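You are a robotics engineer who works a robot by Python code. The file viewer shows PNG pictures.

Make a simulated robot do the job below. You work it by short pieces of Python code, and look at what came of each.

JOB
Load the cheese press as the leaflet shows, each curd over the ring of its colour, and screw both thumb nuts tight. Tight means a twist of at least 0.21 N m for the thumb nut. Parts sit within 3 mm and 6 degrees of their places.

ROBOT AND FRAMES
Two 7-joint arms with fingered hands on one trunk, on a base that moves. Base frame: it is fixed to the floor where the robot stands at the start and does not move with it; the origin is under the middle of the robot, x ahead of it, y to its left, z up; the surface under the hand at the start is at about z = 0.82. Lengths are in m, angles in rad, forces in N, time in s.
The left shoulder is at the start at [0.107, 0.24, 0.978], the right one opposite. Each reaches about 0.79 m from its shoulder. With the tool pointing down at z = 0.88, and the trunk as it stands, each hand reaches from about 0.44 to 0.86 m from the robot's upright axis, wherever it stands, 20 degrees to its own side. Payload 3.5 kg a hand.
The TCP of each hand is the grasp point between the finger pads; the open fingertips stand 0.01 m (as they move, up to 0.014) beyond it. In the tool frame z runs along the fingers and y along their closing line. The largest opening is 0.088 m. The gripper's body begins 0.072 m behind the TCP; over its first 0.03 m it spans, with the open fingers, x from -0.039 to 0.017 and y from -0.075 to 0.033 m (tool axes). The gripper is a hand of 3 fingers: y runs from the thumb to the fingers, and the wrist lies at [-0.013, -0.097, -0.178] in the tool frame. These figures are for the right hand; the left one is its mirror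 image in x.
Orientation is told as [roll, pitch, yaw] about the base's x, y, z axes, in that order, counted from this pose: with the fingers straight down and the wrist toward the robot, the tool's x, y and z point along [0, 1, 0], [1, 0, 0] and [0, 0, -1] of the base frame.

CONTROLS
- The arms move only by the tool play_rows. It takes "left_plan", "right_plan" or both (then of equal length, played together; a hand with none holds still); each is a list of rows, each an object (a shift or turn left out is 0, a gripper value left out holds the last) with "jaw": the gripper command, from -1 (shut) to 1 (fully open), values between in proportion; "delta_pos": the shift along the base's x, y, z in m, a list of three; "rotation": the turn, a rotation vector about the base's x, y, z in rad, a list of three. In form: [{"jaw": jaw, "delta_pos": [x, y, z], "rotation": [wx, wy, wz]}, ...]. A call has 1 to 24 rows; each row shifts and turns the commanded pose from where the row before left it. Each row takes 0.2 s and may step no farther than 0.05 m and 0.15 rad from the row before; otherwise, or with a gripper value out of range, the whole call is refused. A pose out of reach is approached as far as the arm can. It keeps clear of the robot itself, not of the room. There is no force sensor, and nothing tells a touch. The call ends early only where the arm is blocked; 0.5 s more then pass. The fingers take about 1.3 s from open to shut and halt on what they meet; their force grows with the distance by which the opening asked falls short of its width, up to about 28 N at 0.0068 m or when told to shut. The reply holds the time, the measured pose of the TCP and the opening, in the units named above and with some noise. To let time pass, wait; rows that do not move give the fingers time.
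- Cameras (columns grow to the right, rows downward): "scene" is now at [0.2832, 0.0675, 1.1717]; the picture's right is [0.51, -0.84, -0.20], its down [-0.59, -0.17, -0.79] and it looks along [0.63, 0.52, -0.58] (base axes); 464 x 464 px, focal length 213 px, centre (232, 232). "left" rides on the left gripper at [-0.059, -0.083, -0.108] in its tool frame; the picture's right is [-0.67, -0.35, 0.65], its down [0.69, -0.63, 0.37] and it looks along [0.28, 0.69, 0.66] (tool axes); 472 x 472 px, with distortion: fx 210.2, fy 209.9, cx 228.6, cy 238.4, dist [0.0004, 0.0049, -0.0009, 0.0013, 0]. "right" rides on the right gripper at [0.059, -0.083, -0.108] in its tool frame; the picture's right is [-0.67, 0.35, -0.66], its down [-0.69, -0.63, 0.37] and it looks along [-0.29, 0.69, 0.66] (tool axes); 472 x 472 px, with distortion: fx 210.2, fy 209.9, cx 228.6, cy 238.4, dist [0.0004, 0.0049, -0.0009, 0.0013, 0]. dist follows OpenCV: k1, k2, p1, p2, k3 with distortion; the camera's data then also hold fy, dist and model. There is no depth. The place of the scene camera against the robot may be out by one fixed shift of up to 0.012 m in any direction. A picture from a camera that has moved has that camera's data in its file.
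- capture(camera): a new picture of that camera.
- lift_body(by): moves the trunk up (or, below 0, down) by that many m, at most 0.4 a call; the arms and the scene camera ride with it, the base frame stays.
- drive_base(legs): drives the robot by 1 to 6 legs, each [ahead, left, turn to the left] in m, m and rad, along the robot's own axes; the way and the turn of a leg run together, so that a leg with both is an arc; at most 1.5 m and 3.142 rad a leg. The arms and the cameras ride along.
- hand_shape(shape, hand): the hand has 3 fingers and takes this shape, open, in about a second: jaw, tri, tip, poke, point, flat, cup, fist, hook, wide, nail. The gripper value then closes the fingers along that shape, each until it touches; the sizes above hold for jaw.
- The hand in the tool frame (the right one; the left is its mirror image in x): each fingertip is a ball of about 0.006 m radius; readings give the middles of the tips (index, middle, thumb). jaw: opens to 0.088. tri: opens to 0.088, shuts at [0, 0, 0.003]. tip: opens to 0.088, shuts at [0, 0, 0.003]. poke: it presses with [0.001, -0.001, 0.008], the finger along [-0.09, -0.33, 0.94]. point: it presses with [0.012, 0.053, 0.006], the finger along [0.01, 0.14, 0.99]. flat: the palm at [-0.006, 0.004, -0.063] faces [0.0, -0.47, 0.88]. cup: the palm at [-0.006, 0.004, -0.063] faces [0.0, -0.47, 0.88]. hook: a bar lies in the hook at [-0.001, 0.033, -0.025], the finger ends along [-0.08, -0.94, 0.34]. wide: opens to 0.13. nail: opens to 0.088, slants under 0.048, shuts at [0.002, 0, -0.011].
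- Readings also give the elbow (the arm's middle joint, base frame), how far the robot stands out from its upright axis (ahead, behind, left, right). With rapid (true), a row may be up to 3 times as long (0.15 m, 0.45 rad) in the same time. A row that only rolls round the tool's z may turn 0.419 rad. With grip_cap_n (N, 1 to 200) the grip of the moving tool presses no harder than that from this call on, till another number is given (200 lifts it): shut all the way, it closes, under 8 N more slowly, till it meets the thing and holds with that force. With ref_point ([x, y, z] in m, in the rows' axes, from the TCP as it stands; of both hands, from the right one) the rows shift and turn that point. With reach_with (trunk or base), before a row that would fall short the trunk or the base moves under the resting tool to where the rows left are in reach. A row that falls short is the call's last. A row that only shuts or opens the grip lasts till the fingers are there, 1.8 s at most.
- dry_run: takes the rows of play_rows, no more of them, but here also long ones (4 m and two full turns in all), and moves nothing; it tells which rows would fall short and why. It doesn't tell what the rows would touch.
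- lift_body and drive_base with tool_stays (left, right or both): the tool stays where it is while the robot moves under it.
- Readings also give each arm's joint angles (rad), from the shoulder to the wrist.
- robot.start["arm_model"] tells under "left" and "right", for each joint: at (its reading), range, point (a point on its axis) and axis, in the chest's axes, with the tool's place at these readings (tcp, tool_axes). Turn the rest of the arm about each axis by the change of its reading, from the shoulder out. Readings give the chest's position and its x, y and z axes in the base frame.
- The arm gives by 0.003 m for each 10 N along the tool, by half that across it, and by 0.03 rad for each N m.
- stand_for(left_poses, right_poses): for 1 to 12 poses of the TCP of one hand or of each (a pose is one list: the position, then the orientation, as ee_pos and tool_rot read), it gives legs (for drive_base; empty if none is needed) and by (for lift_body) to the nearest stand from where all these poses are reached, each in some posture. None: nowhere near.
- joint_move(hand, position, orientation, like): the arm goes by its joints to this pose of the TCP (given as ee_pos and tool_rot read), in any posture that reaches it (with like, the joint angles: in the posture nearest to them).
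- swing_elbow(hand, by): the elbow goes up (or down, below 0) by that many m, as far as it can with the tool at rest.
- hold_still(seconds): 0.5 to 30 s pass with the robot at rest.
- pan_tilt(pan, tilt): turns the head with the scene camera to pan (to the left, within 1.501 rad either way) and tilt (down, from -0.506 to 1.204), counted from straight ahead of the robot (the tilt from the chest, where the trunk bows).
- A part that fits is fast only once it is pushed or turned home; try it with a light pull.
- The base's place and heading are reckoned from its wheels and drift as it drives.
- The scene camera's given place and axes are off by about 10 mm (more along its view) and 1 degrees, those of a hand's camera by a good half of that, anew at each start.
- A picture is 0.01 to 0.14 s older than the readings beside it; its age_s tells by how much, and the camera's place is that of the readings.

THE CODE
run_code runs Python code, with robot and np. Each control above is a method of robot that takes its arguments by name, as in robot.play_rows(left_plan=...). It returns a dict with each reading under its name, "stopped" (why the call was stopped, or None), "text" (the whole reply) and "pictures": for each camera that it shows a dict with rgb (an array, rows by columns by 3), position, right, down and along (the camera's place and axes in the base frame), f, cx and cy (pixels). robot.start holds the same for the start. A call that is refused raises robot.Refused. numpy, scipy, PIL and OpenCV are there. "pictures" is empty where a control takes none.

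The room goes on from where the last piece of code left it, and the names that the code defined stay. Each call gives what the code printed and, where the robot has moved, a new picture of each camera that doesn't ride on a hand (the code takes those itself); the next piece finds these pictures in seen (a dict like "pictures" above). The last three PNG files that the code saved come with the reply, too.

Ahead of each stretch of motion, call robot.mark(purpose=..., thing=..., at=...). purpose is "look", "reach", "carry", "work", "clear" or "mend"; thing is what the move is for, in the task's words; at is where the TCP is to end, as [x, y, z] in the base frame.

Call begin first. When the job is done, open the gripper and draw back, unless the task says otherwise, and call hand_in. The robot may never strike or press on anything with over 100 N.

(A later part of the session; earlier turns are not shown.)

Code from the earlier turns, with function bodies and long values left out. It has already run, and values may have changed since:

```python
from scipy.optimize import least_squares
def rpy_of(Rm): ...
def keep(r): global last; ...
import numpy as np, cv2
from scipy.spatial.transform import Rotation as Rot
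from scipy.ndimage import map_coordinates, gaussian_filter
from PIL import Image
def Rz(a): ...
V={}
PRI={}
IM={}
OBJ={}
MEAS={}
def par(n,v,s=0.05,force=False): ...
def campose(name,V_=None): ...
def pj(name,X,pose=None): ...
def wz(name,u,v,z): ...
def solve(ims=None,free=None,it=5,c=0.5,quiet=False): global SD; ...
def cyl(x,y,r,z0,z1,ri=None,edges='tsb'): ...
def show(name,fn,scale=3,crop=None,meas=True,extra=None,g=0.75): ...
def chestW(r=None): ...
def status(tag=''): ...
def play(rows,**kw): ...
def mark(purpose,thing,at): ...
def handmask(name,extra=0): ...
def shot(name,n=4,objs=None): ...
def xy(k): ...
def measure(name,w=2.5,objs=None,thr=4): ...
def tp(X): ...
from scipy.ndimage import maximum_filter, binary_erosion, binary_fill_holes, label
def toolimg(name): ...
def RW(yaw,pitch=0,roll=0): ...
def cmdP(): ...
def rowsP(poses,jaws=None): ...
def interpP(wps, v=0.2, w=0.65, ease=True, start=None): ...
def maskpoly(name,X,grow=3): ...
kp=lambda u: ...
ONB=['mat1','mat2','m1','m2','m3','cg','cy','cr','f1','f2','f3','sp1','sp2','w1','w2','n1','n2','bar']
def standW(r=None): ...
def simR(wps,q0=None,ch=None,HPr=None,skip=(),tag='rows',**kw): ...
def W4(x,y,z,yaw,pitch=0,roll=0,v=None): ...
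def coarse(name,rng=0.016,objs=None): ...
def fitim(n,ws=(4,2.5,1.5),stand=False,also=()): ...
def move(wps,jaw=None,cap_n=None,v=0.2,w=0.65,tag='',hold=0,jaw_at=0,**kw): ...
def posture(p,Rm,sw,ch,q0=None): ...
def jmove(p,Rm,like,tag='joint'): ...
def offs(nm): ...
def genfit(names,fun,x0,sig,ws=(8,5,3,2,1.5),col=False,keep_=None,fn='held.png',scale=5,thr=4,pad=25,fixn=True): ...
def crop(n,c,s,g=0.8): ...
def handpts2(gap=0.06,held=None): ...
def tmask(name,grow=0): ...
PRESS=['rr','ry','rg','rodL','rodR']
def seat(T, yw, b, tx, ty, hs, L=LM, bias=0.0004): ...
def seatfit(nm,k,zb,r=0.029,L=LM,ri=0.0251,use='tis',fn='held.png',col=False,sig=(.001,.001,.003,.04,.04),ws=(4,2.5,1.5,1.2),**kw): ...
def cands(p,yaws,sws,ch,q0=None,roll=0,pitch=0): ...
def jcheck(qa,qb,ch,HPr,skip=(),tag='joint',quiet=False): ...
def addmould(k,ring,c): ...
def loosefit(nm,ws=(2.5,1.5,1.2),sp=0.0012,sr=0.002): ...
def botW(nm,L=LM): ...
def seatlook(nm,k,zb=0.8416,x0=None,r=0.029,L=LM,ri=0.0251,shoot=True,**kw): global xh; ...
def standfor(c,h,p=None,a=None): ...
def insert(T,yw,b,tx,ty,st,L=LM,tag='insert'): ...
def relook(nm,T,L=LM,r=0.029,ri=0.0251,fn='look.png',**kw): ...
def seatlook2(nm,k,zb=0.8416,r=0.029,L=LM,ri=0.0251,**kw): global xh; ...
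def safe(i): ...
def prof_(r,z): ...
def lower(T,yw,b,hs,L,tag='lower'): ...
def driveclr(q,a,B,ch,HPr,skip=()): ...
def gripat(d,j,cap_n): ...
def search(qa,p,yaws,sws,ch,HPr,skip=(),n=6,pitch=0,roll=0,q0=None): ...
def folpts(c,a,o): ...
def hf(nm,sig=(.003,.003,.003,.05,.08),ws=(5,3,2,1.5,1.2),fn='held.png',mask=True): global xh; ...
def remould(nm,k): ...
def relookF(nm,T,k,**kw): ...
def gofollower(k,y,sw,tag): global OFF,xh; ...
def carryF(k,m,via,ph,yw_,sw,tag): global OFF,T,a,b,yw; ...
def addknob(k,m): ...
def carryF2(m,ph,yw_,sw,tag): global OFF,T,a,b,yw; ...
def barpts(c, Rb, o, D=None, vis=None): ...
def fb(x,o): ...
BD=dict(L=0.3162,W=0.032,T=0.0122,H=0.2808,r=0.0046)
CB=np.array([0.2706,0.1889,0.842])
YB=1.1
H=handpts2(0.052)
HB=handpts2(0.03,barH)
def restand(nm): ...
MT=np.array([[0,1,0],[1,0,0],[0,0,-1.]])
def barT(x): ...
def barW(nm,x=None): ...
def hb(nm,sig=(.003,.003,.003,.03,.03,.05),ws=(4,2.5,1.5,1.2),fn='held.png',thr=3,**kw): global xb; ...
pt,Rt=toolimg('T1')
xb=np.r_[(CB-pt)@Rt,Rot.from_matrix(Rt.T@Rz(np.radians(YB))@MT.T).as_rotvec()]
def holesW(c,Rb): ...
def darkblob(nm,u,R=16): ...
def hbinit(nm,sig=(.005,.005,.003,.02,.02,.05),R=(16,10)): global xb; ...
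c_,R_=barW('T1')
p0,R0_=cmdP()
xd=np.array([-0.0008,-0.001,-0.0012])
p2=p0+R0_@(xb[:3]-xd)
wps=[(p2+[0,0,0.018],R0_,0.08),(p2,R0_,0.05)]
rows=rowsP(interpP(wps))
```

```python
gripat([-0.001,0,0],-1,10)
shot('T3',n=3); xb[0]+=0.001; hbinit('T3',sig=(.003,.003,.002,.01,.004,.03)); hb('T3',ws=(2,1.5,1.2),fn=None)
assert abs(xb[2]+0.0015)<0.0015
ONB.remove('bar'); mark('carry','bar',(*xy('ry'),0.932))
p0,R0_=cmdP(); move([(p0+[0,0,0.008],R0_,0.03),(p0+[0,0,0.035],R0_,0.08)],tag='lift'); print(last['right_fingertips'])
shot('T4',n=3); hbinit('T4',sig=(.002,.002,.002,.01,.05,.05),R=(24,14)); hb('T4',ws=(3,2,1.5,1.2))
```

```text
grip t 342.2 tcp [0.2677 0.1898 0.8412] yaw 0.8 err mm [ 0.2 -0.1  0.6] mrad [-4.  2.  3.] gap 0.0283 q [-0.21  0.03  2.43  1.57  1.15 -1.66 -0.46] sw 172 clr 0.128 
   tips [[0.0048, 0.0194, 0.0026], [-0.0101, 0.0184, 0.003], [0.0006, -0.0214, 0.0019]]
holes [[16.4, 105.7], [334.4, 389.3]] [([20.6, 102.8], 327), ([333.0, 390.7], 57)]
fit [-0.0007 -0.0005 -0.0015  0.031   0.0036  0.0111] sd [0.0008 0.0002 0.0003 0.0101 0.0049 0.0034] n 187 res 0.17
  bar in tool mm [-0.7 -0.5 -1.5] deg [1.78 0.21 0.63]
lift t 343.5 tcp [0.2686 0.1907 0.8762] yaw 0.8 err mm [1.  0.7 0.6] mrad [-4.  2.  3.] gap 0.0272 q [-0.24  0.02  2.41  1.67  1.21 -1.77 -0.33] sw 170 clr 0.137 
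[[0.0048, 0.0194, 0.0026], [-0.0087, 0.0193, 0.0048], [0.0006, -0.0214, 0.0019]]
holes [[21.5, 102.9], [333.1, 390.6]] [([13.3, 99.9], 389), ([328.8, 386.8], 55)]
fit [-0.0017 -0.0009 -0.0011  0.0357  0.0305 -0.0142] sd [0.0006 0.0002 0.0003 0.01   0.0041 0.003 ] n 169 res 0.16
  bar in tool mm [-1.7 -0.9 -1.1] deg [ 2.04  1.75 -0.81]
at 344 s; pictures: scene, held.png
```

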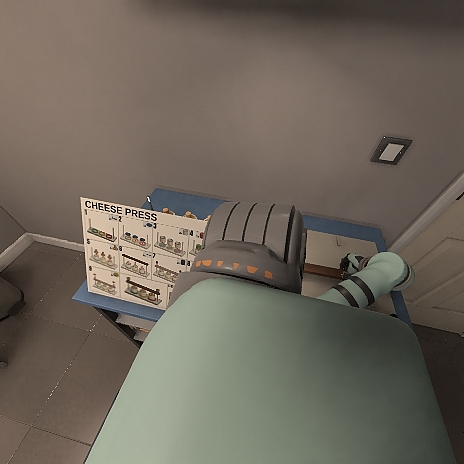

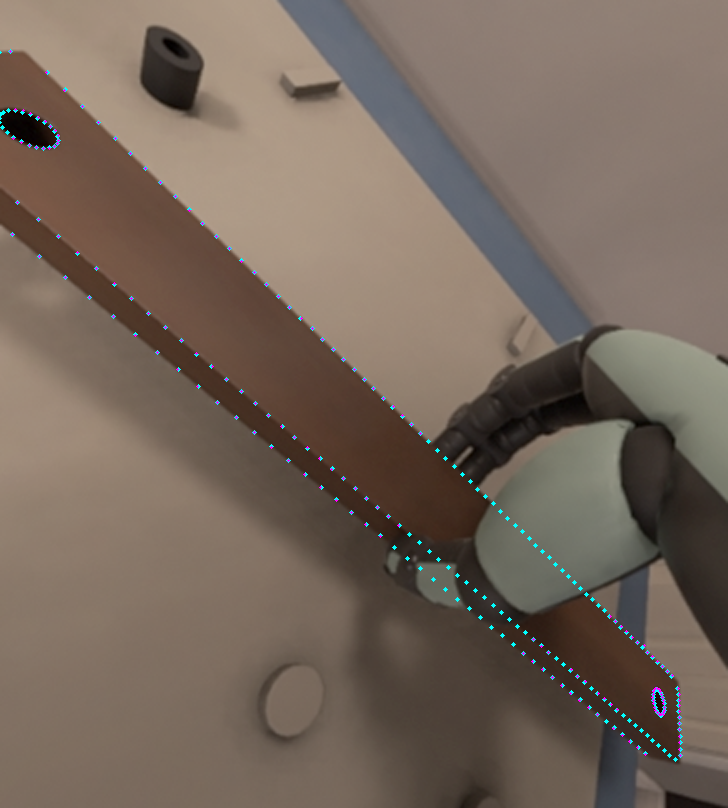

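```python
ch=chestW(); qn=np.array(last['right_joint angles'])
for via in [(0.275,0.19,0.96),(0.29,0.2,1.0),(0.31,0.24,1.02),(0.34,0.25,1.02)]:
    q2=simR([W4(*via,YB)],HPr=HB)
    o2=search(q2,(0.373,0.756,1.03),(1.5,),(75,90),ch,HB)
```

```text
rows leaf 0.159 obj 0.049 (end 0.113) margin 0.25 j3 sw 164>162 [-0.4  -0.    2.28  1.86  1.41 -1.97  0.03]
   1.5 90 8.13 {'leaf': 0.074, 'obj': 0.047, 'wall': 0.112, 'tilt': 17.349, 'dev': 0.15, 'dq': 2.292, 'len': 0.724, 'mg': 0.612} [-0.42  1.44  0.26  1.9   1.38 -1.86  2.32]
   1.5 75 7.18 {'leaf': 0.074, 'obj': 0.047, 'wall': 0.1, 'tilt': 19.301, 'dev': 0.179, 'dq': 2.337, 'len': 0.792, 'mg': 0.602} [-0.55  1.64  0.22  1.89  1.41 -1.64  2.37]
rows leaf 0.158 obj 0.048 (end 0.150) margin 0.25 j3 sw 164>162 [-0.46  0.05  2.24  1.92  1.48 -2.09  0.21]
   1.5 90 8.26 {'leaf': 0.074, 'obj': 0.047, 'wall': 0.121, 'tilt': 15.676, 'dev': 0.135, 'dq': 2.111, 'len': 0.684, 'mg': 0.612} [-0.42  1.44  0.26  1.9   1.38 -1.86  2.32]
   1.5 75 7.81 {'leaf': 0.074, 'obj': 0.047, 'wall': 0.114, 'tilt': 17.277, 'dev': 0.162, 'dq': 2.156, 'len': 0.745, 'mg': 0.602} [-0.55  1.64  0.22  1.89  1.41 -1.64  2.37]
rows leaf 0.155 obj 0.045 (end 0.166) margin 0.25 j3 sw 165>163 [-0.43  0.09  2.17  2.03  1.48 -2.18  0.39]
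   1.5 90 8.40 {'leaf': 0.074, 'obj': 0.047, 'wall': 0.131, 'tilt': 15.047, 'dev': 0.125, 'dq': 1.934, 'len': 0.636, 'mg': 0.612} [-0.42  1.44  0.26  1.9   1.38 -1.86  2.32]
   1.5 75 8.29 {'leaf': 0.074, 'obj': 0.047, 'wall': 0.126, 'tilt': 16.814, 'dev': 0.151, 'dq': 1.979, 'len': 0.693, 'mg': 0.602} [-0.55  1.64  0.22  1.89  1.41 -1.64  2.37]
rows leaf 0.151 obj 0.045 (end 0.163) margin 0.25 j3 sw 165>167 [-0.39  0.18  2.14  1.97  1.4  -2.18  0.39]
   1.5 90 8.40 {'leaf': 0.074, 'obj': 0.047, 'wall': 0.118, 'tilt': 13.474, 'dev': 0.135, 'dq': 1.935, 'len': 0.637, 'mg': 0.612} [-0.42  1.44  0.26  1.9   1.38 -1.86  2.32]
   1.5 75 7.94 {'leaf': 0.074, 'obj': 0.047, 'wall': 0.111, 'tilt': 15.748, 'dev': 0.162, 'dq': 1.98, 'len': 0.697, 'mg': 0.602} [-0.55  1.64  0.22  1.89  1.41 -1.64  2.37]
at 344 s; pictures: none, as the robot has not moved
```

```python
move([W4(0.275,0.195,0.92,YB),W4(0.315,0.245,1.02,YB)],v=0.16,tag='lift'); print(last['right_fingertips'])
shot('T5',n=3); hbinit('T5',sig=(.002,.002,.002,.01,.05,.05),R=(24,14)); hb('T5',ws=(3,2,1.5,1.2))
ch=chestW(); ph=(0.373,0.756,1.03); qb,ok=posture(ph,RW(1.5),85,ch); i=jcheck(last['right_joint angles'],qb,ch,HB)
```

```text
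lift t 346.0 tcp [0.3147 0.2441 1.0204] yaw 0.8 err mm [-0.3 -0.9  0.4] mrad [-4.  2.  4.] gap 0.0272 q [-0.36  0.16  2.23  2.01  1.45 -2.26  0.37] sw 170 clr 0.151 
[[0.0048, 0.0194, 0.0026], [-0.0087, 0.0193, 0.0048], [0.0006, -0.0214, 0.0019]]
holes [[14.4, 100.4], [328.9, 386.6]] [([13.7, 99.6], 389), ([328.5, 386.5], 57)]
fit [-0.0017 -0.0009 -0.0011  0.0364  0.0314 -0.0142] sd [0.0006 0.0002 0.0003 0.0096 0.004  0.0028] n 177 res 0.17
  bar in tool mm [-1.7 -0.9 -1.1] deg [ 2.09  1.8  -0.82]
joint leaf 0.074 obj 0.047 wall 0.121 tilt 15 len 0.69 dev 0.155 dq 1.98 zmin 1.018 zmax 1.147 margin 0.61 [-0.46  1.5   0.25  1.9   1.39 -1.79  2.34]
at 346 s; pictures: scene, held.png
```

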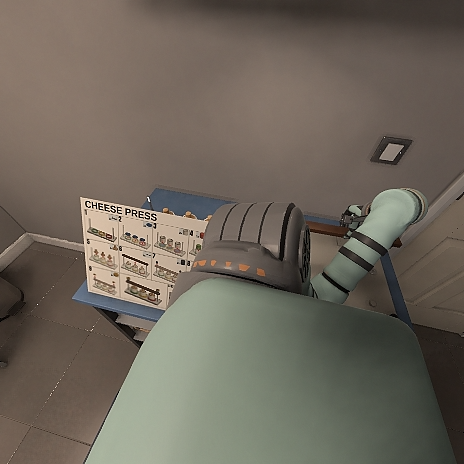

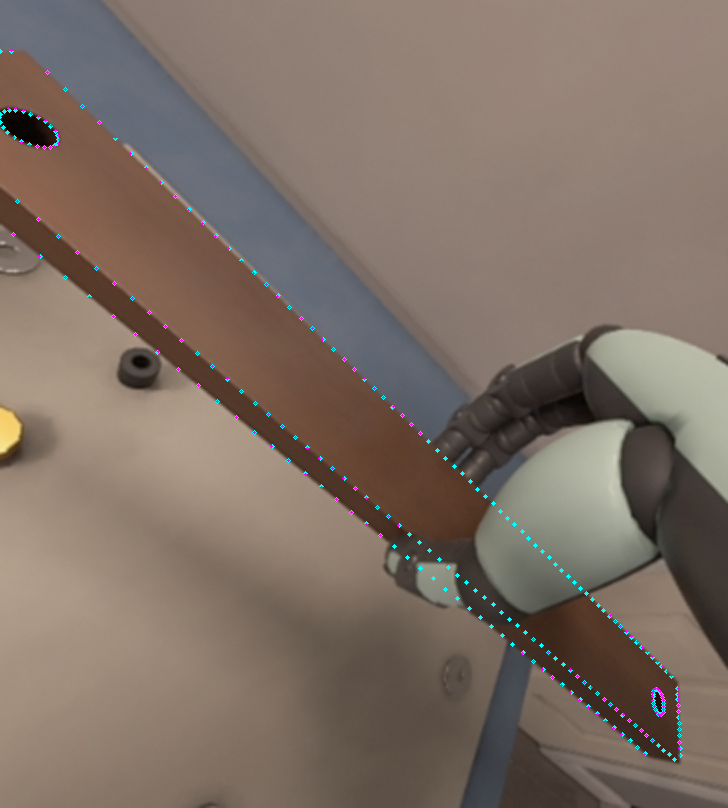

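```python
safe(i); jmove(ph,RW(1.5),qb)
shot('T6',n=4,objs=PRESS); hbinit('T6',sig=(.002,.002,.002,.01,.05,.05),R=(24,14)); hb('T6',ws=(3,2,1.5,1.2)); 
coarse('T6',0.009); fitim('T6',(5,3,2,1.5),True); print(standW(),offs('T6')); show('T6','look.png',2); print(last['right_fingertips'])
```

```text
joint t 348.8 tcp [0.3737 0.7559 1.03  ] yaw 1.4 err mm [ 0.7 -0.1  0. ] mrad [ 2. -3.  1.] gap 0.0274 q [-0.49  1.51  0.27  1.9   1.39 -1.78  2.33] sw 83 clr 0.075 
holes [[14.6, 100.2], [328.8, 386.5]] [([14.8, 102.5], 357), ([331.9, 387.4], 47)]
fit [-0.0014 -0.0006 -0.0016  0.0283  0.0123 -0.0096] sd [0.0006 0.0002 0.0003 0.0096 0.004  0.0027] n 186 res 0.12
  bar in tool mm [-1.4 -0.6 -1.6] deg [ 1.62  0.7  -0.55]
coarse 1.5 -0.0 4.16
{'T6': (552, 0.33)}
[-0.2528  0.4933 87.6136] (array([ 0.0012,  0.0014, -0.0011]), array([-0.0046,  0.0025, -0.0003]))
[[0.0048, 0.0194, 0.0026], [-0.0091, 0.0195, 0.0032], [-0.0011, -0.021, 0.0017]]
at 349 s; pictures: scene, held.png, look.png
```

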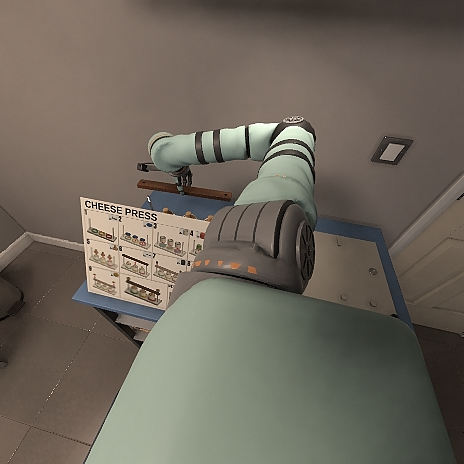

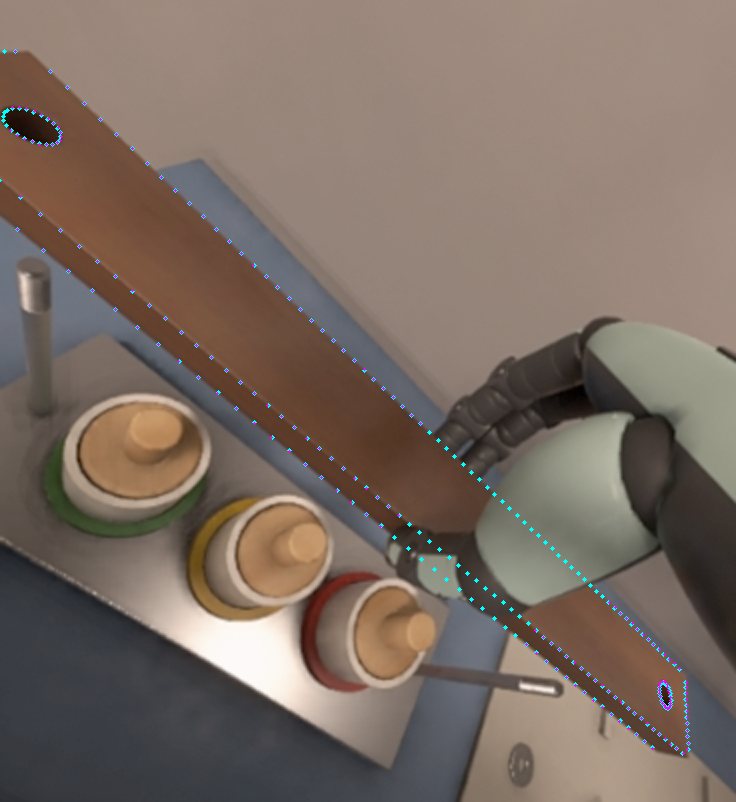

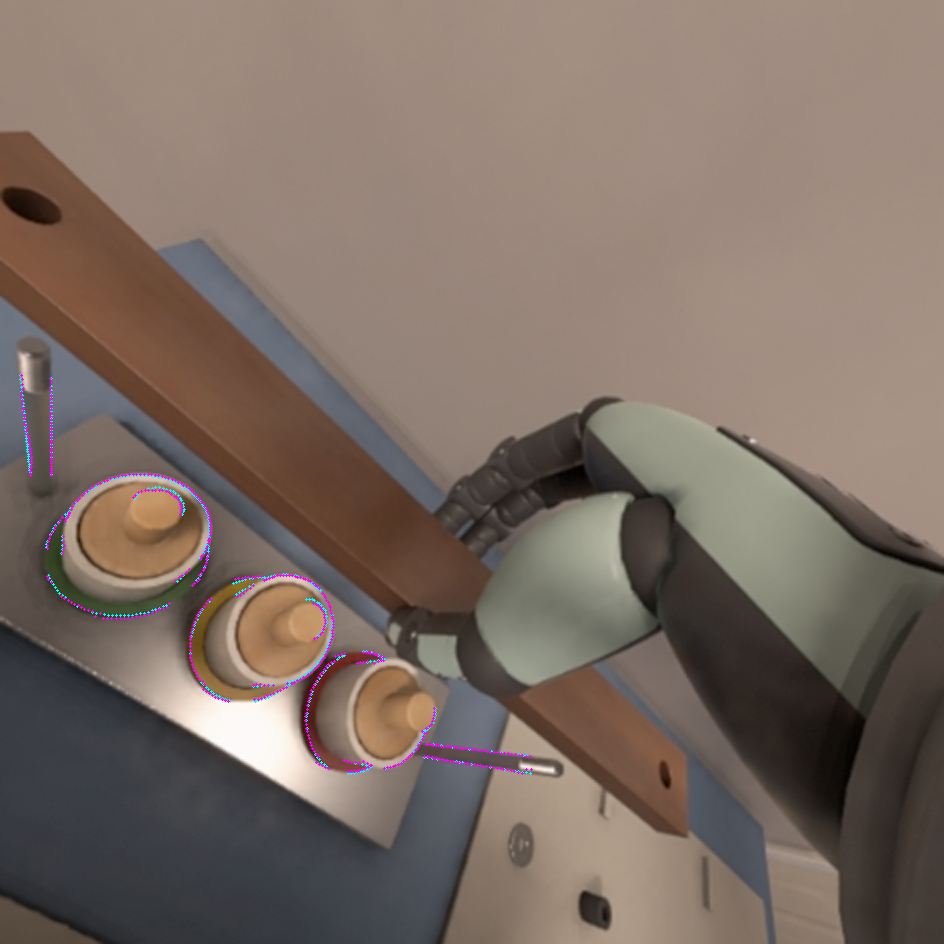

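```python
def rodcrop(n,k,s=12,R=26):
    u=pj(n,np.r_[xy(k),0.966])[0].round().astype(int); c=np.clip(u,R,471-R); c=(c[0]-R,c[1]-R,c[0]+R,c[1]+R); im=crop(n,c,s,0.7); an=np.linspace(0,6.28,24)
    for z in (V['rod_z1'],):
        for v in pj(n,np.c_[xy(k)[0]+0.004*np.cos(an),xy(k)[1]+0.004*np.sin(an),0*an+z]): cv2.circle(im,tuple(int(a) for a in (v-c[:2]+.5)*s),2,(0,255,0),-1)
    cv2.putText(im,n+k,(5,25),0,0.8,(255,255,0),2); return im
handmask('K4'); 
Image.fromarray(np.vstack([np.hstack([rodcrop('T6','rodL'),rodcrop('T6','rodR'),rodcrop('K4','rodL')]),np.hstack([rodcrop('Q5','rodL'),rodcrop('P5','rodL'),rodcrop('O1','rodR')])])).save('a.png')
```

```text
at 349 s; pictures: a.png
```

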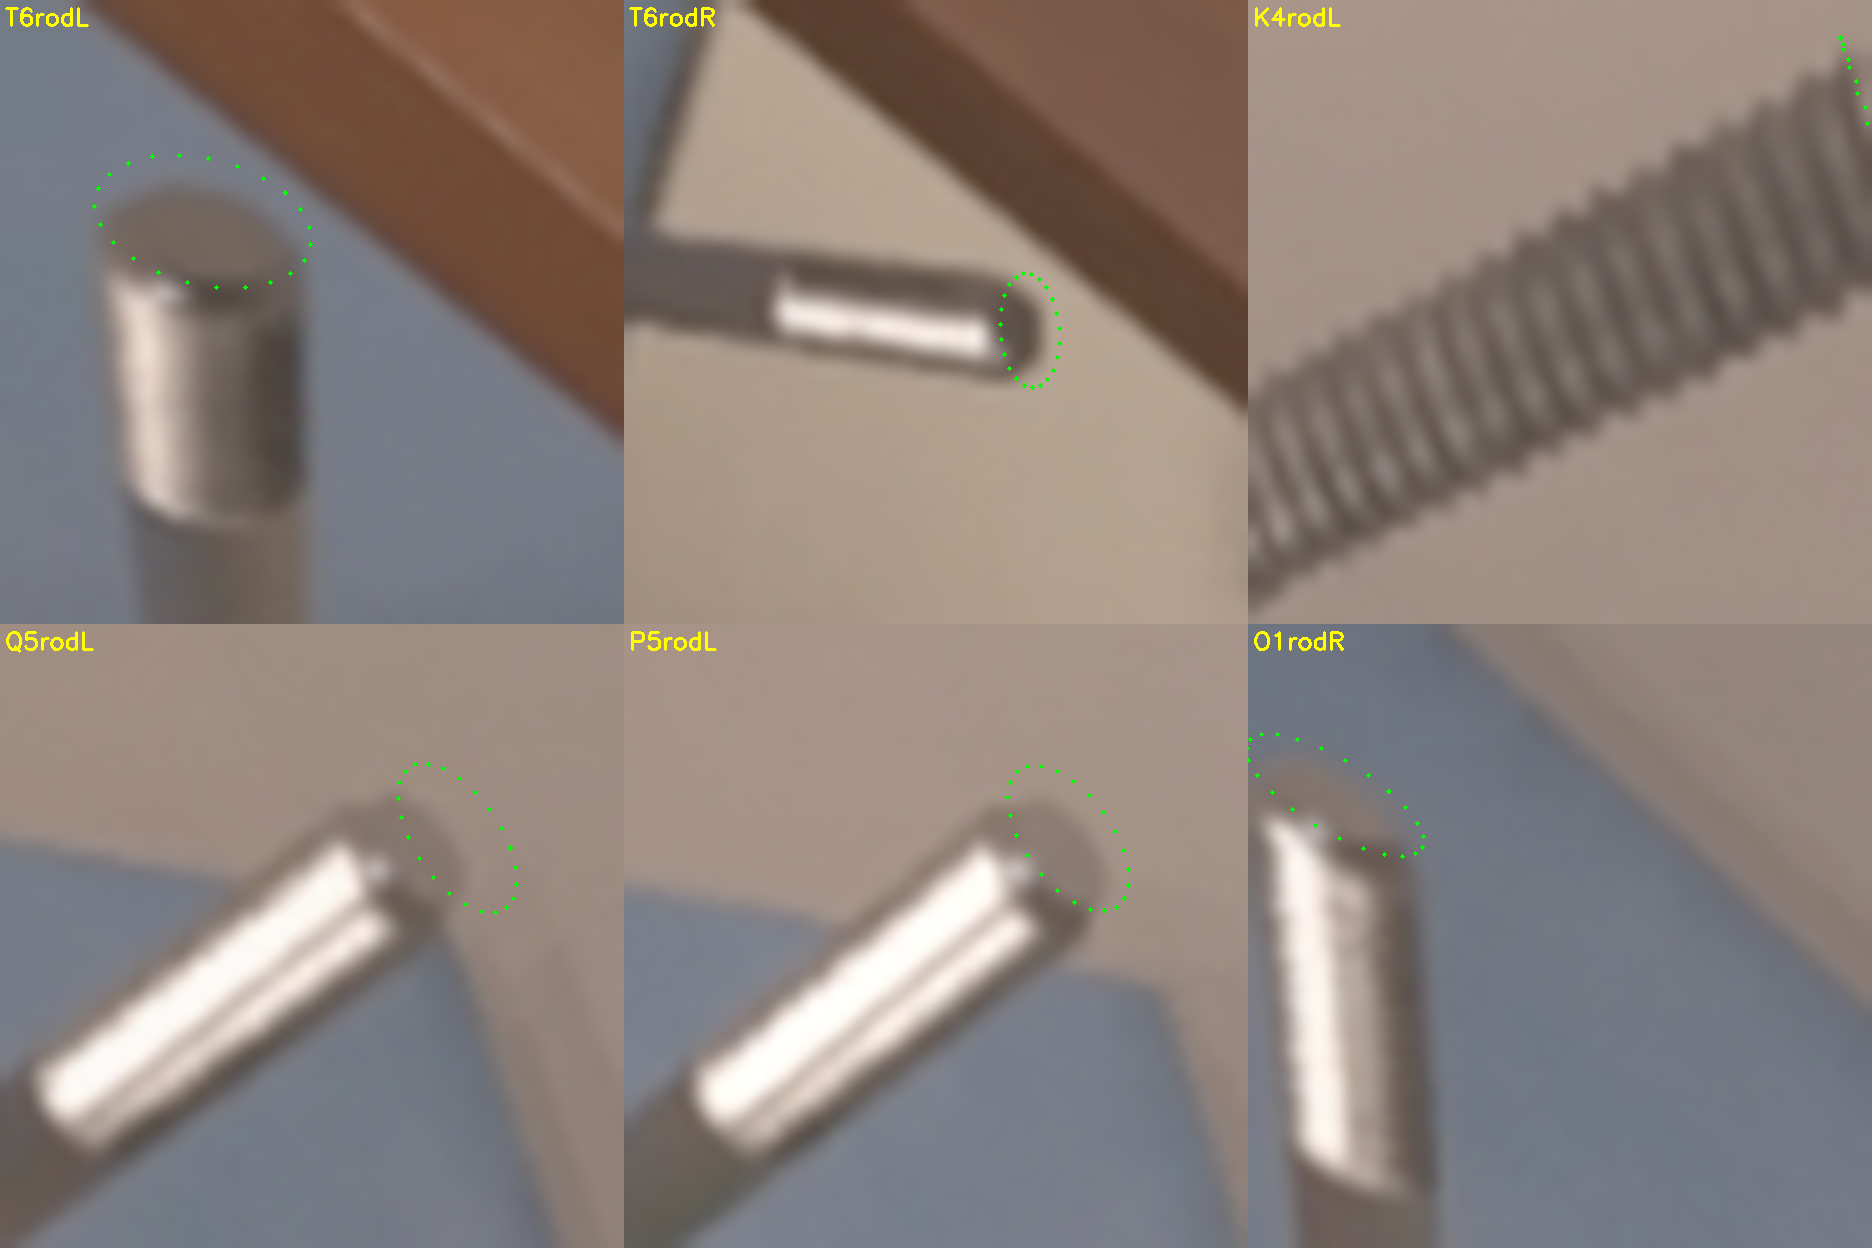

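```python
cs=[wz('T6',*u,V['base_z']) for u in [(194,423.5),(223.5,346),(52.5,206)]]; print(np.round(cs,4))
c4=wz('P4',75.5,221,V['base_z']); print(c4)
c_=np.r_[xy('ry'),0]; ax=np.r_[xy('rodL')-xy('rodR'),0]; ax/=np.linalg.norm(ax); ac=np.array([ax[1],-ax[0],0]); print([(((p-c_)@ac).round(4),((p-c_)@ax).round(4)) for p in cs+[c4]])
Vs=dict(V); PRIs=dict(PRI)
for j,(s1,s2) in enumerate([(-1,-1),(1,-1),(1,1),(-1,1)]):
    p=c_+ac*s1*0.0555+ax*s2*0.1705
    par(f'pc{j}_x',p[0],0.004,True); par(f'pc{j}_y',p[1],0.004,True)
pc=lambda j:(f'pc{j}_x',f'pc{j}_y','base_z')
OBJ['plate']=[dict(line=(pc(0),pc(1)),n=30),dict(line=(pc(1),pc(2)),n=70),dict(line=(pc(2),pc(3)),n=30)]
par('tip_r',0.0032,0.0003); par('tip_z',0.975,0.002); par('rod_zs',0.9742,0.001)
for k in ('rodL','rodR'): OBJ[k]=[cyl(k+'_x',k+'_y','rod_r','base_z','rod_zs',None,'s'),cyl(k+'_x',k+'_y','tip_r','rod_zs','tip_z',None,'t')]; OBJ[k][1]['w']=2
IM['T6']['objs']=PRESS+['plate']; show('T6','look.png',2,meas=False)
```

```text
[[0.3234 0.5995 0.8384]
 [0.4262 0.6019 0.8384]
 [0.4224 0.9153 0.8384]]
[0.3127 0.9106 0.8384]
[(np.float64(-0.0534), np.float64(-0.1554)), (np.float64(0.0494), np.float64(-0.1557)), (np.float64(0.0537), np.float64(0.1577)), (np.float64(-0.0561), np.float64(0.1558))]
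at 349 s; pictures: look.png
```

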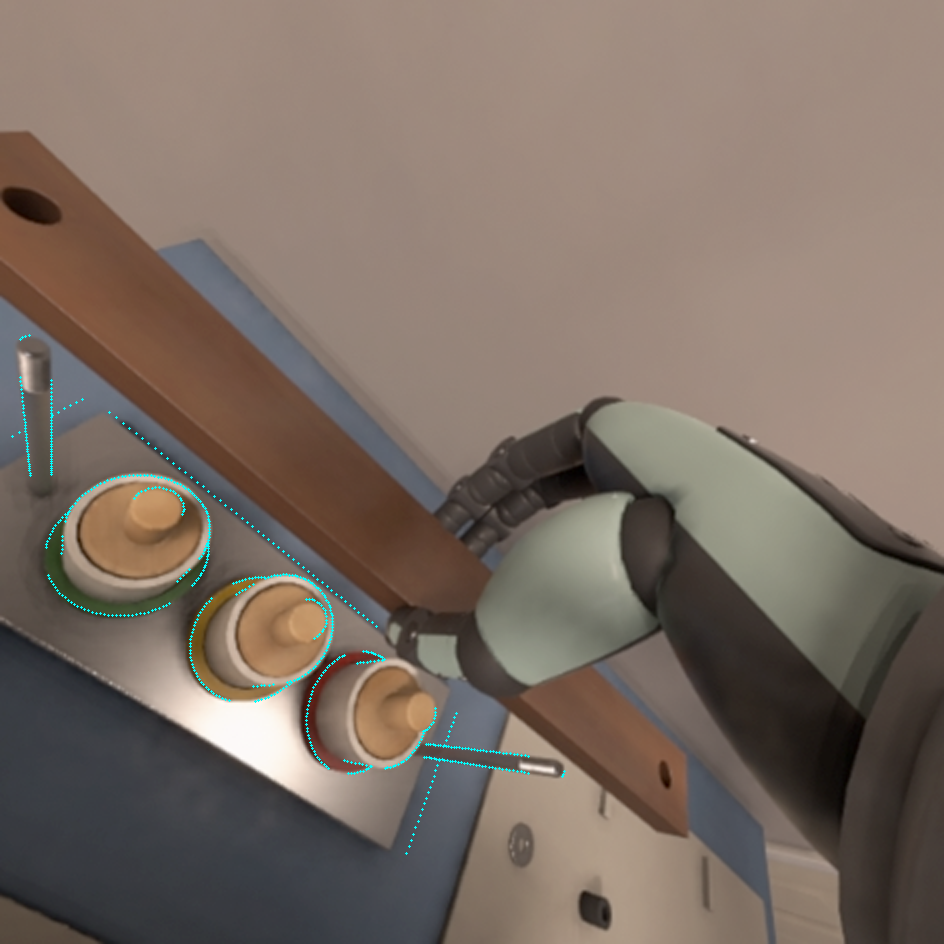

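```python
for j,(s1,s2) in enumerate([(-1,-1),(1,-1),(1,1),(-1,1)]):
    p=c_+ac*s1*0.0522+ax*s2*0.1562; par(f'pc{j}_x',p[0],0.003,True); par(f'pc{j}_y',p[1],0.003,True)
BA=['L0','L5','M0','M4','N0','N4','O4','P1','P4','Q0','Q4','R4','S0','S4','T0','T6','K5','P5','Q5','L6','M5','M6','O5','R5','N5']
FIX=['rr','ry','rg','rodL','rodR','plate']
for n in BA:
    if 'plate' not in IM[n]['objs']: IM[n]['objs']=list(IM[n]['objs'])+['plate']
    for i in range(6): PRI[f'i{n}_{i}']=(0.0,0.003 if i<3 else 0.003)
    for w in (5,3,2): measure(n,w); solve(ims=[n],free=lambda a_:a_.startswith('i'+n+'_'),it=2,c=max(0.4,w/4),quiet=True)
old={k:xy(k).copy() for k in FIX[:5]}
for k in FIX[:5]:
    for a_ in 'xy': PRI[f'{k}_{a_}']=(V[f'{k}_{a_}'],0.0005)
fr=lambda a_:(a_.startswith('i') and a_[1:].rsplit('_',1)[0] in BA) or a_.startswith(('pc','rod','tip','rr_','ry_','rg_','ring_')) or a_=='base_z'
for w in (2.5,1.5,1.2):
    for n in BA: MEAS[n]=[]; measure(n,w,objs=FIX)
    sd=solve(ims=BA,free=fr,it=3,c=0.4,quiet=w!=1.2)
for k in FIX[:5]: print(k,xy(k).round(4),((xy(k)-old[k])*1000).round(2))
print(np.linalg.norm(xy('rodL')-xy('rodR')),{k:(round(V[k],4),round(sd[k],5)) for k in sd if k.startswith(('pc','rod_','tip','ring_','base'))})
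print((xy('rodL')+xy('rodR'))/2-xy('ry'),(xy('rg')+xy('rr'))/2-xy('ry'))
show('T6','look.png',2)
```

```text
{'L0': (417, 0.13), 'L5': (501, 0.19), 'M0': (504, 0.13), 'M4': (441, 0.12), 'N0': (451, 0.14), 'N4': (348, 0.14), 'O4': (422, 0.19), 'P1': (279, 0.19), 'P4': (309, 0.13), 'Q0': (342, 0.16), 'Q4': (310, 0.12), 'R4': (452, 0.13), 'S0': (449, 0.13), 'S4': (426, 0.17), 'T0': (291, 0.15), 'T6': (409, 0.17), 'K5': (434, 0.28), 'P5': (305, 0.09), 'Q5': (322, 0.08), 'L6': (404, 0.22), 'M5': (435, 0.12), 'M6': (458, 0.12), 'O5': (424, 0.16), 'R5': (531, 0.13), 'N5': (277, 0.27)}
rr [0.3748 0.6712] [0.04 0.05]
ry [0.3727 0.7565] [-0.16  0.23]
rg [0.3704 0.8412] [-0.21 -0.32]
rodL [0.3692 0.8965] [-0.07 -0.28]
rodR [0.3765 0.6154] [-0.   -0.23]
0.28115217532481085 {'ring_r': (np.float64(0.036), np.float64(7e-05)), 'ring_z1': (np.float64(0.8481), np.float64(0.00074)), 'rod_r': (np.float64(0.0038), np.float64(2e-05)), 'base_z': (np.float64(0.8359), np.float64(0.00077)), 'rod_zs': (np.float64(0.9742), np.float64(0.001)), 'tip_r': (np.float64(0.0031), np.float64(4e-05)), 'tip_z': (np.float64(0.9752), np.float64(0.00061)), 'pc1_x': (np.float64(0.4309), np.float64(0.00031)), 'pc1_y': (np.float64(0.5985), np.float64(0.00041)), 'pc2_x': (np.float64(0.4232), np.float64(0.0003)), 'pc2_y': (np.float64(0.9173), np.float64(0.0004)), 'pc3_x': (np.float64(0.3165), np.float64(0.003)), 'pc3_y': (np.float64(0.9144), np.float64(0.0004)), 'pc0_x': (np.float64(0.3248), np.float64(0.003)), 'pc0_y': (np.float64(0.5957), np.float64(0.00041))}
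[ 0.0002 -0.0005] [-0.0001 -0.0003]
at 349 s; pictures: look.png
```

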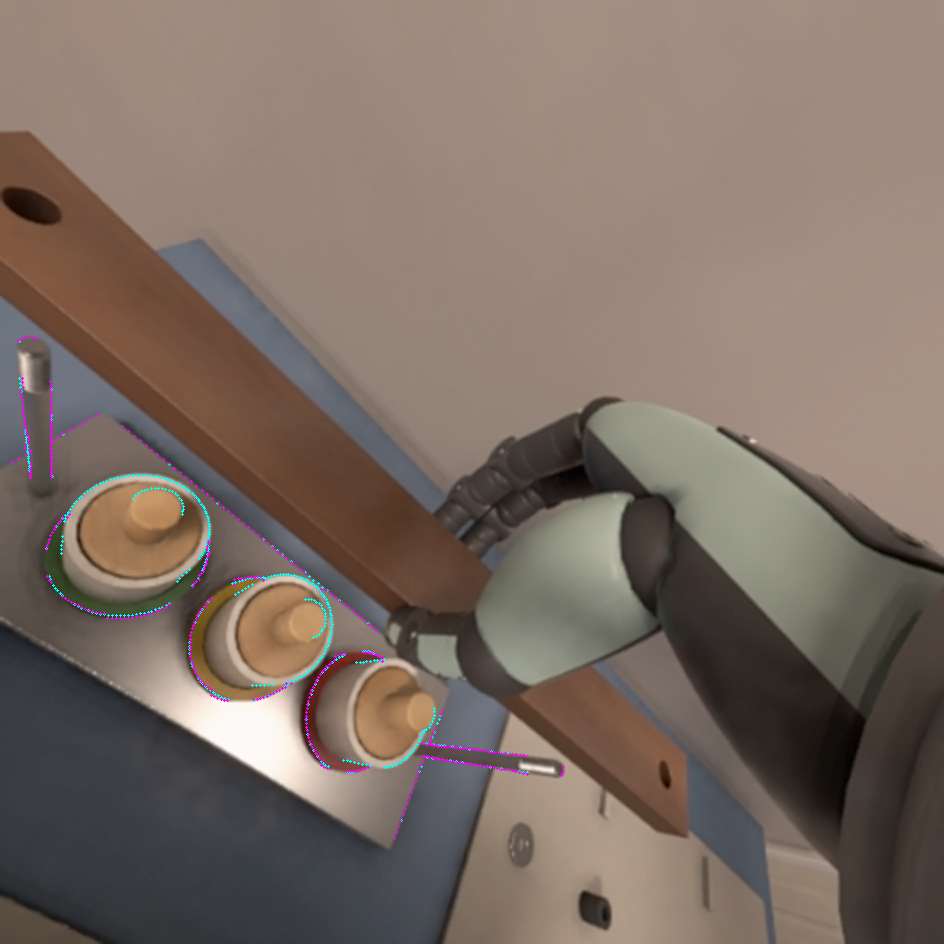

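```python
BD['H']=0.28115; BD['L']=0.3166; PRESS.append('plate'); V['rod_z1']=0.9752
def fixfit(nm,ws=(4,2.5,1.5,1.2),sp=0.0015,sr=0.003):
    for i in range(6): PRI[f'i{nm}_{i}']=(0.0,sp if i<3 else sr)
    for w in ws: MEAS[nm]=[]; measure(nm,w,objs=FIX); solve(ims=[nm],free=lambda a_:a_.startswith('i'+nm+'_'),it=3,c=max(0.4,w/4),quiet=w!=ws[-1])
def tips3(): return np.array([np.r_[xy('rodL'),V['tip_z']],np.r_[xy('rodR'),V['tip_z']]])
def barrep(nm):
    c_,R_=barW(nm); e=holesW(c_,R_)-R_[:,2]*BD['T']-tips3(); o=campose(nm)[0]; d=(tips3()-o)[:,:2]; d/=np.linalg.norm(d,axis=1)[:,None]
    print('L',(e[0]*1000).round(1),'R',(e[1]*1000).round(1),'across view',((e[:,0]*d[:,1]-e[:,1]*d[:,0])*1000).round(1),'roll %.1f'%np.degrees(R_[2,0]),'offs',(offs(nm)[0]*1000).round(1)); return c_,R_
def barlook(nm,init=True,**kw):
    shot(nm,n=4,objs=PRESS)
    if init: hbinit(nm,sig=(.002,.002,.002,.01,.05,.05),R=(20,12))
    hb(nm,ws=(2.5,1.5,1.2),fn=None,**kw); fixfit(nm); c_,R_=barrep(nm); show(nm,'look.png',2,extra=barpts(c_,R_,campose(nm)[0])[0]); return c_,R_
def barpose(c_,R_,hL,hR,dL=(0,0),dR=(0,0),roll=1.0):
    # commanded tool pose that takes the bar from (c_,R_) to the wanted hole heights
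    A=tips3()+[[dL[0]*1e-3,dL[1]*1e-3,hL*1e-3],[dR[0]*1e-3,dR[1]*1e-3,hR*1e-3]]; al=(A[0]-A[1])/np.linalg.norm(A[0]-A[1]); acr=np.cross(al,[0,0,1.]); acr/=np.linalg.norm(acr); Rn=np.c_[acr,al,np.cross(acr,al)]
    Rn=Rn@Rot.from_rotvec([0,-R_[2,0]*(1-roll),0]).as_matrix(); cn=A.mean(0)+Rn[:,2]*BD['T']; dRm=Rn@R_.T; p0,R0_=cmdP(); return cn+dRm@(p0-c_),dRm@R0_
hb('T6',ws=(2,1.5,1.2),fn=None); fixfit('T6'); c_,R_=barrep('T6')
p1,R1=barpose(c_,R_,5,12); print(p1,np.degrees(rpy_of(R1)))
simR([(p1,R1),(p1-[0,0,0.062],R1)],HPr=handpts2(0.05),skip=('ry',))
move([(p1+[0,0,0.012],R1,0.06),(p1,R1,0.03)],tag='hover')
c_,R_=barlook('U1')
```

```text
fit [-0.0015 -0.0005 -0.0014  0.0263  0.0123 -0.0097] sd [0.0006 0.0002 0.0003 0.0097 0.0041 0.0027] n 186 res 0.14
  bar in tool mm [-1.5 -0.5 -1.4] deg [ 1.51  0.71 -0.55]
{'T6': (409, 0.17)}
L [ 0.9 -0.6 44.6] R [ 3.2 -0.6 42.5] across view [ 1.1 -2.8] roll -1.8 offs [ 1.4  1.3 -0.5]
[0.3719 0.7564 0.9949] [-1.8478 -1.8035  1.0407]
rows leaf 0.028 obj 0.047 (end 0.047) margin 0.60 j7 sw 82>85 [-0.22  1.35 -0.14  1.79  1.12 -1.72  2.37]
hover t 350.8 tcp [0.3713 0.7561 0.9939] yaw 0.9 err mm [-0.5 -0.3 -1. ] mrad [-0. -3.  3.] gap 0.0274 q [-0.36  1.48  0.06  1.89  1.3  -1.78  2.4 ] sw 82 clr 0.051 
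holes [[16.1, 102.9], [332.2, 387.1]] [([15.1, 101.8], 364), ([331.5, 387.2], 48)]
fit [-0.0014 -0.0004 -0.0013  0.0249  0.0148 -0.009 ] sd [0.0007 0.0002 0.0003 0.0097 0.0041 0.0028] n 184 res 0.12
  bar in tool mm [-1.4 -0.4 -1.3] deg [ 1.43  0.85 -0.51]
{'U1': (326, 0.14)}
L [-0.2 -1.2  5.4] R [-0.5 -1.2 11.2] across view [0.7 0.9] roll 0.3 offs [ 1.  -0.1 -0.6]
at 351 s; pictures: scene, look.png
```

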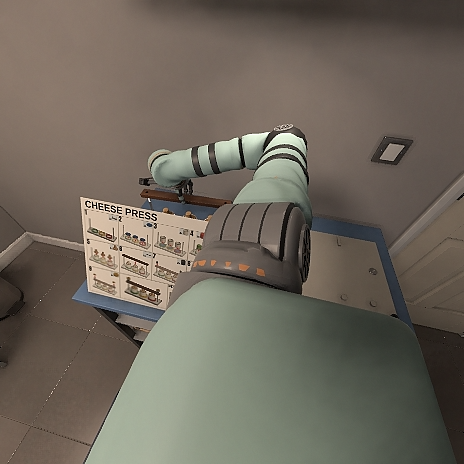

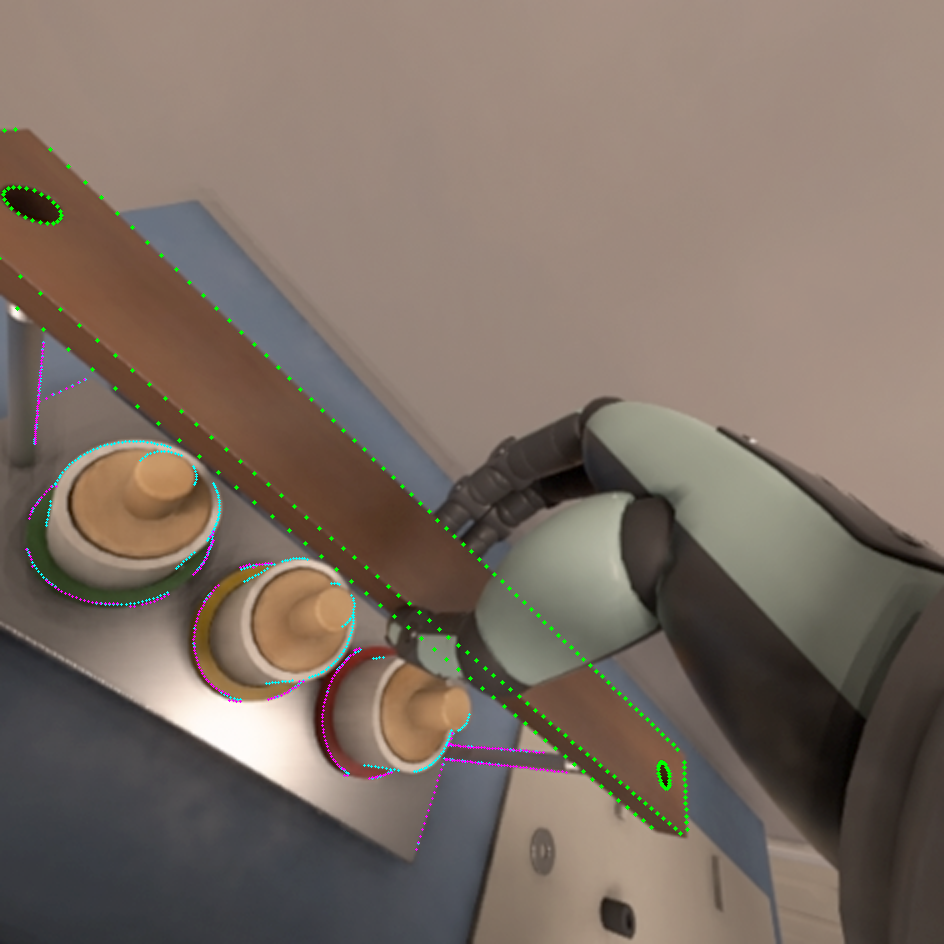

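```python
play(rowsP([barpose(c_,R_,3.5,10.5),barpose(c_,R_,2,9.5)])); status()
c_,R_=barlook('U2')
```

```text
t 351.5 tcp [0.3733 0.7567 0.993 ] yaw 0.9 err mm [ 1.  -1.   0.6] mrad [2. 0. 4.] gap 0.0274 q [-0.35  1.48  0.05  1.87  1.3  -1.78  2.38] sw 82 clr 0.054 
holes [[16.3, 102.3], [331.6, 387.0]] [([15.0, 101.1], 369), ([331.0, 387.3], 48)]
fit [-0.0012 -0.0003 -0.0012  0.0217  0.0162 -0.008 ] sd [0.0007 0.0002 0.0003 0.0103 0.0047 0.0032] n 174 res 0.14
  bar in tool mm [-1.2 -0.3 -1.2] deg [ 1.24  0.93 -0.46]
{'U2': (317, 0.16)}
L [ 0.9 -0.4  3.4] R [ 0.5 -0.4  9.6] across view [ 1.  -0.3] roll 0.0 offs [ 1.6 -0.7  0.2]
at 352 s; pictures: scene, look.png
```

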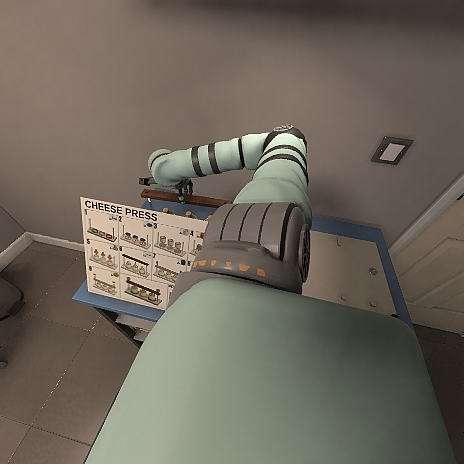

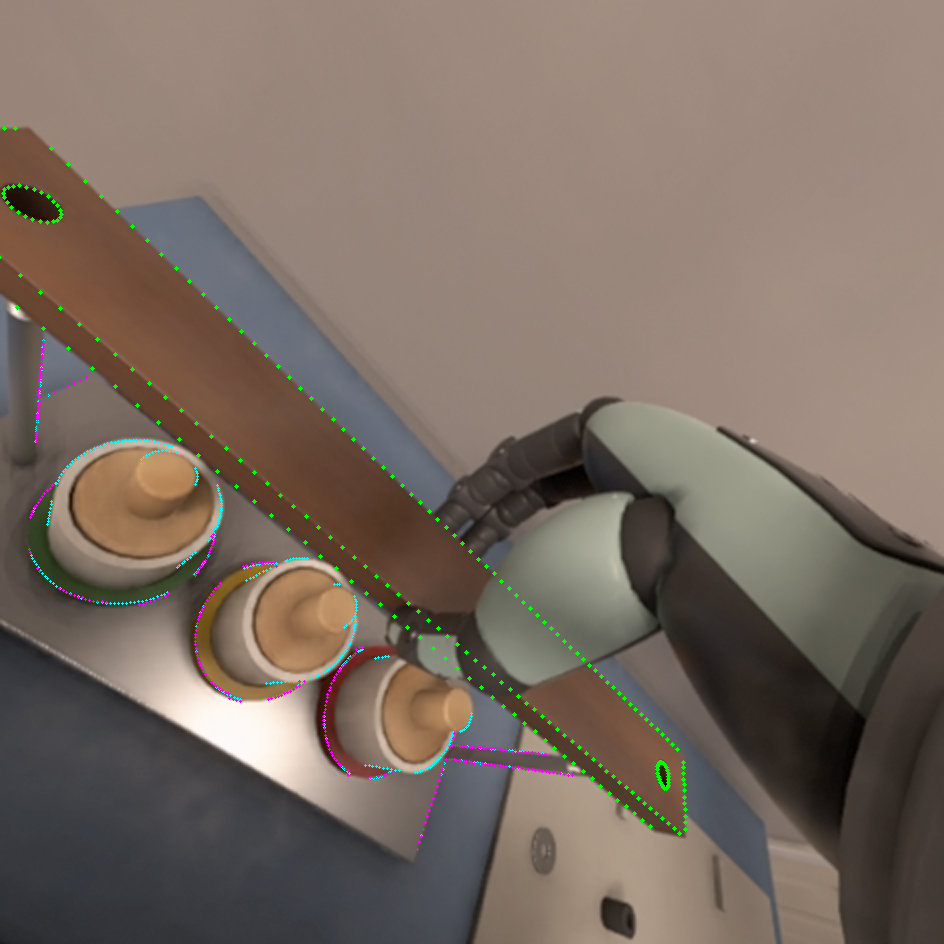

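```python
play(rowsP([barpose(c_,R_,h1,h2,dL=(0.2,-0.1),dR=(0.1,-0.1)) for h1,h2 in [(2,8.5),(0.3,7.3),(-1.5,6),(-4,4)]])); status()
c_,R_=barlook('U3')
```

```text
t 352.7 tcp [0.3715 0.7571 0.9857] yaw 1.3 err mm [-0.3 -0.9 -0.2] mrad [ 0.  1. -2.] gap 0.0274 q [-0.33  1.47  0.02  1.87  1.28 -1.78  2.38] sw 82 clr 0.050 
holes [[16.3, 101.6], [331.2, 386.9]] [([14.8, 101.5], 361), ([331.1, 387.0], 48)]
fit [-0.0016 -0.0005 -0.0014  0.0252  0.0178 -0.0106] sd [0.0007 0.0002 0.0003 0.01   0.0042 0.0028] n 186 res 0.13
  bar in tool mm [-1.6 -0.5 -1.4] deg [ 1.44  1.02 -0.61]
{'U3': (348, 0.15)}
L [-1.4 -0.5 -3.1] R [ 0.6 -0.3  4.3] across view [-0.7 -0.4] roll -0.2 offs [ 1.2 -0.6  0.7]
at 353 s; pictures: scene, look.png
```

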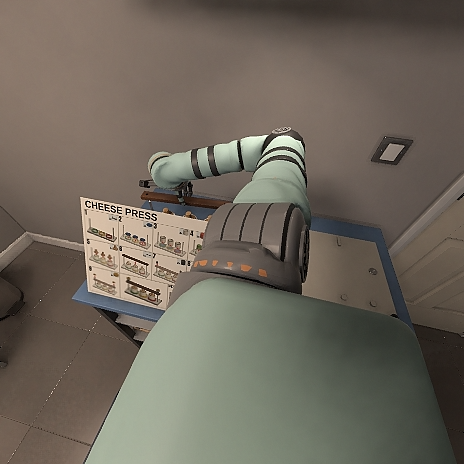

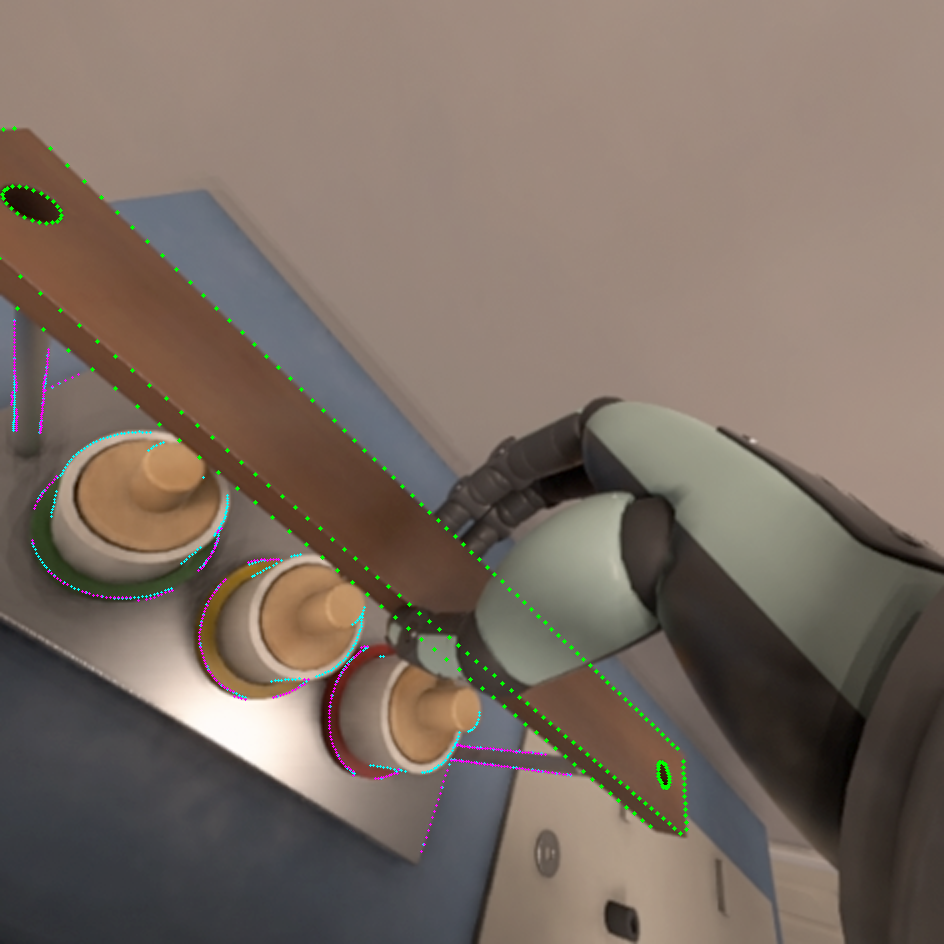

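```python
play(rowsP([barpose(c_,R_,h1,h2,dL=(-0.8,-0.3),dR=(0.1,-0.2)) for h1,h2 in [(-4,2.5),(-5,0.6),(-6,-1.5),(-7,-4.5)]])); status()
c_,R_=barlook('U4')
```

```text
t 353.9 tcp [0.3718 0.7572 0.9795] yaw 0.9 err mm [ 0.  -0.8 -0. ] mrad [-2.  0.  1.] gap 0.0258 q [-0.32  1.45  0.01  1.86  1.25 -1.76  2.39] sw 83 clr 0.049 
holes [[16.1, 102.0], [331.4, 386.9]] [([13.6, 99.0], 337), ([329.0, 386.5], 50)]
fit [-0.002  -0.0007 -0.0012  0.0096  0.0316 -0.0149] sd [0.0006 0.0002 0.0003 0.0098 0.0038 0.0025] n 182 res 0.11
  bar in tool mm [-2.  -0.7 -1.2] deg [ 0.55  1.81 -0.85]
{'U4': (332, 0.15)}
L [-0.6 -0.4 -5.8] R [ 0.3 -0.4 -6.9] across view [-0.2 -0.2] roll 1.1 offs [ 1.4 -0.5  0.2]
at 354 s; pictures: scene, look.png
```

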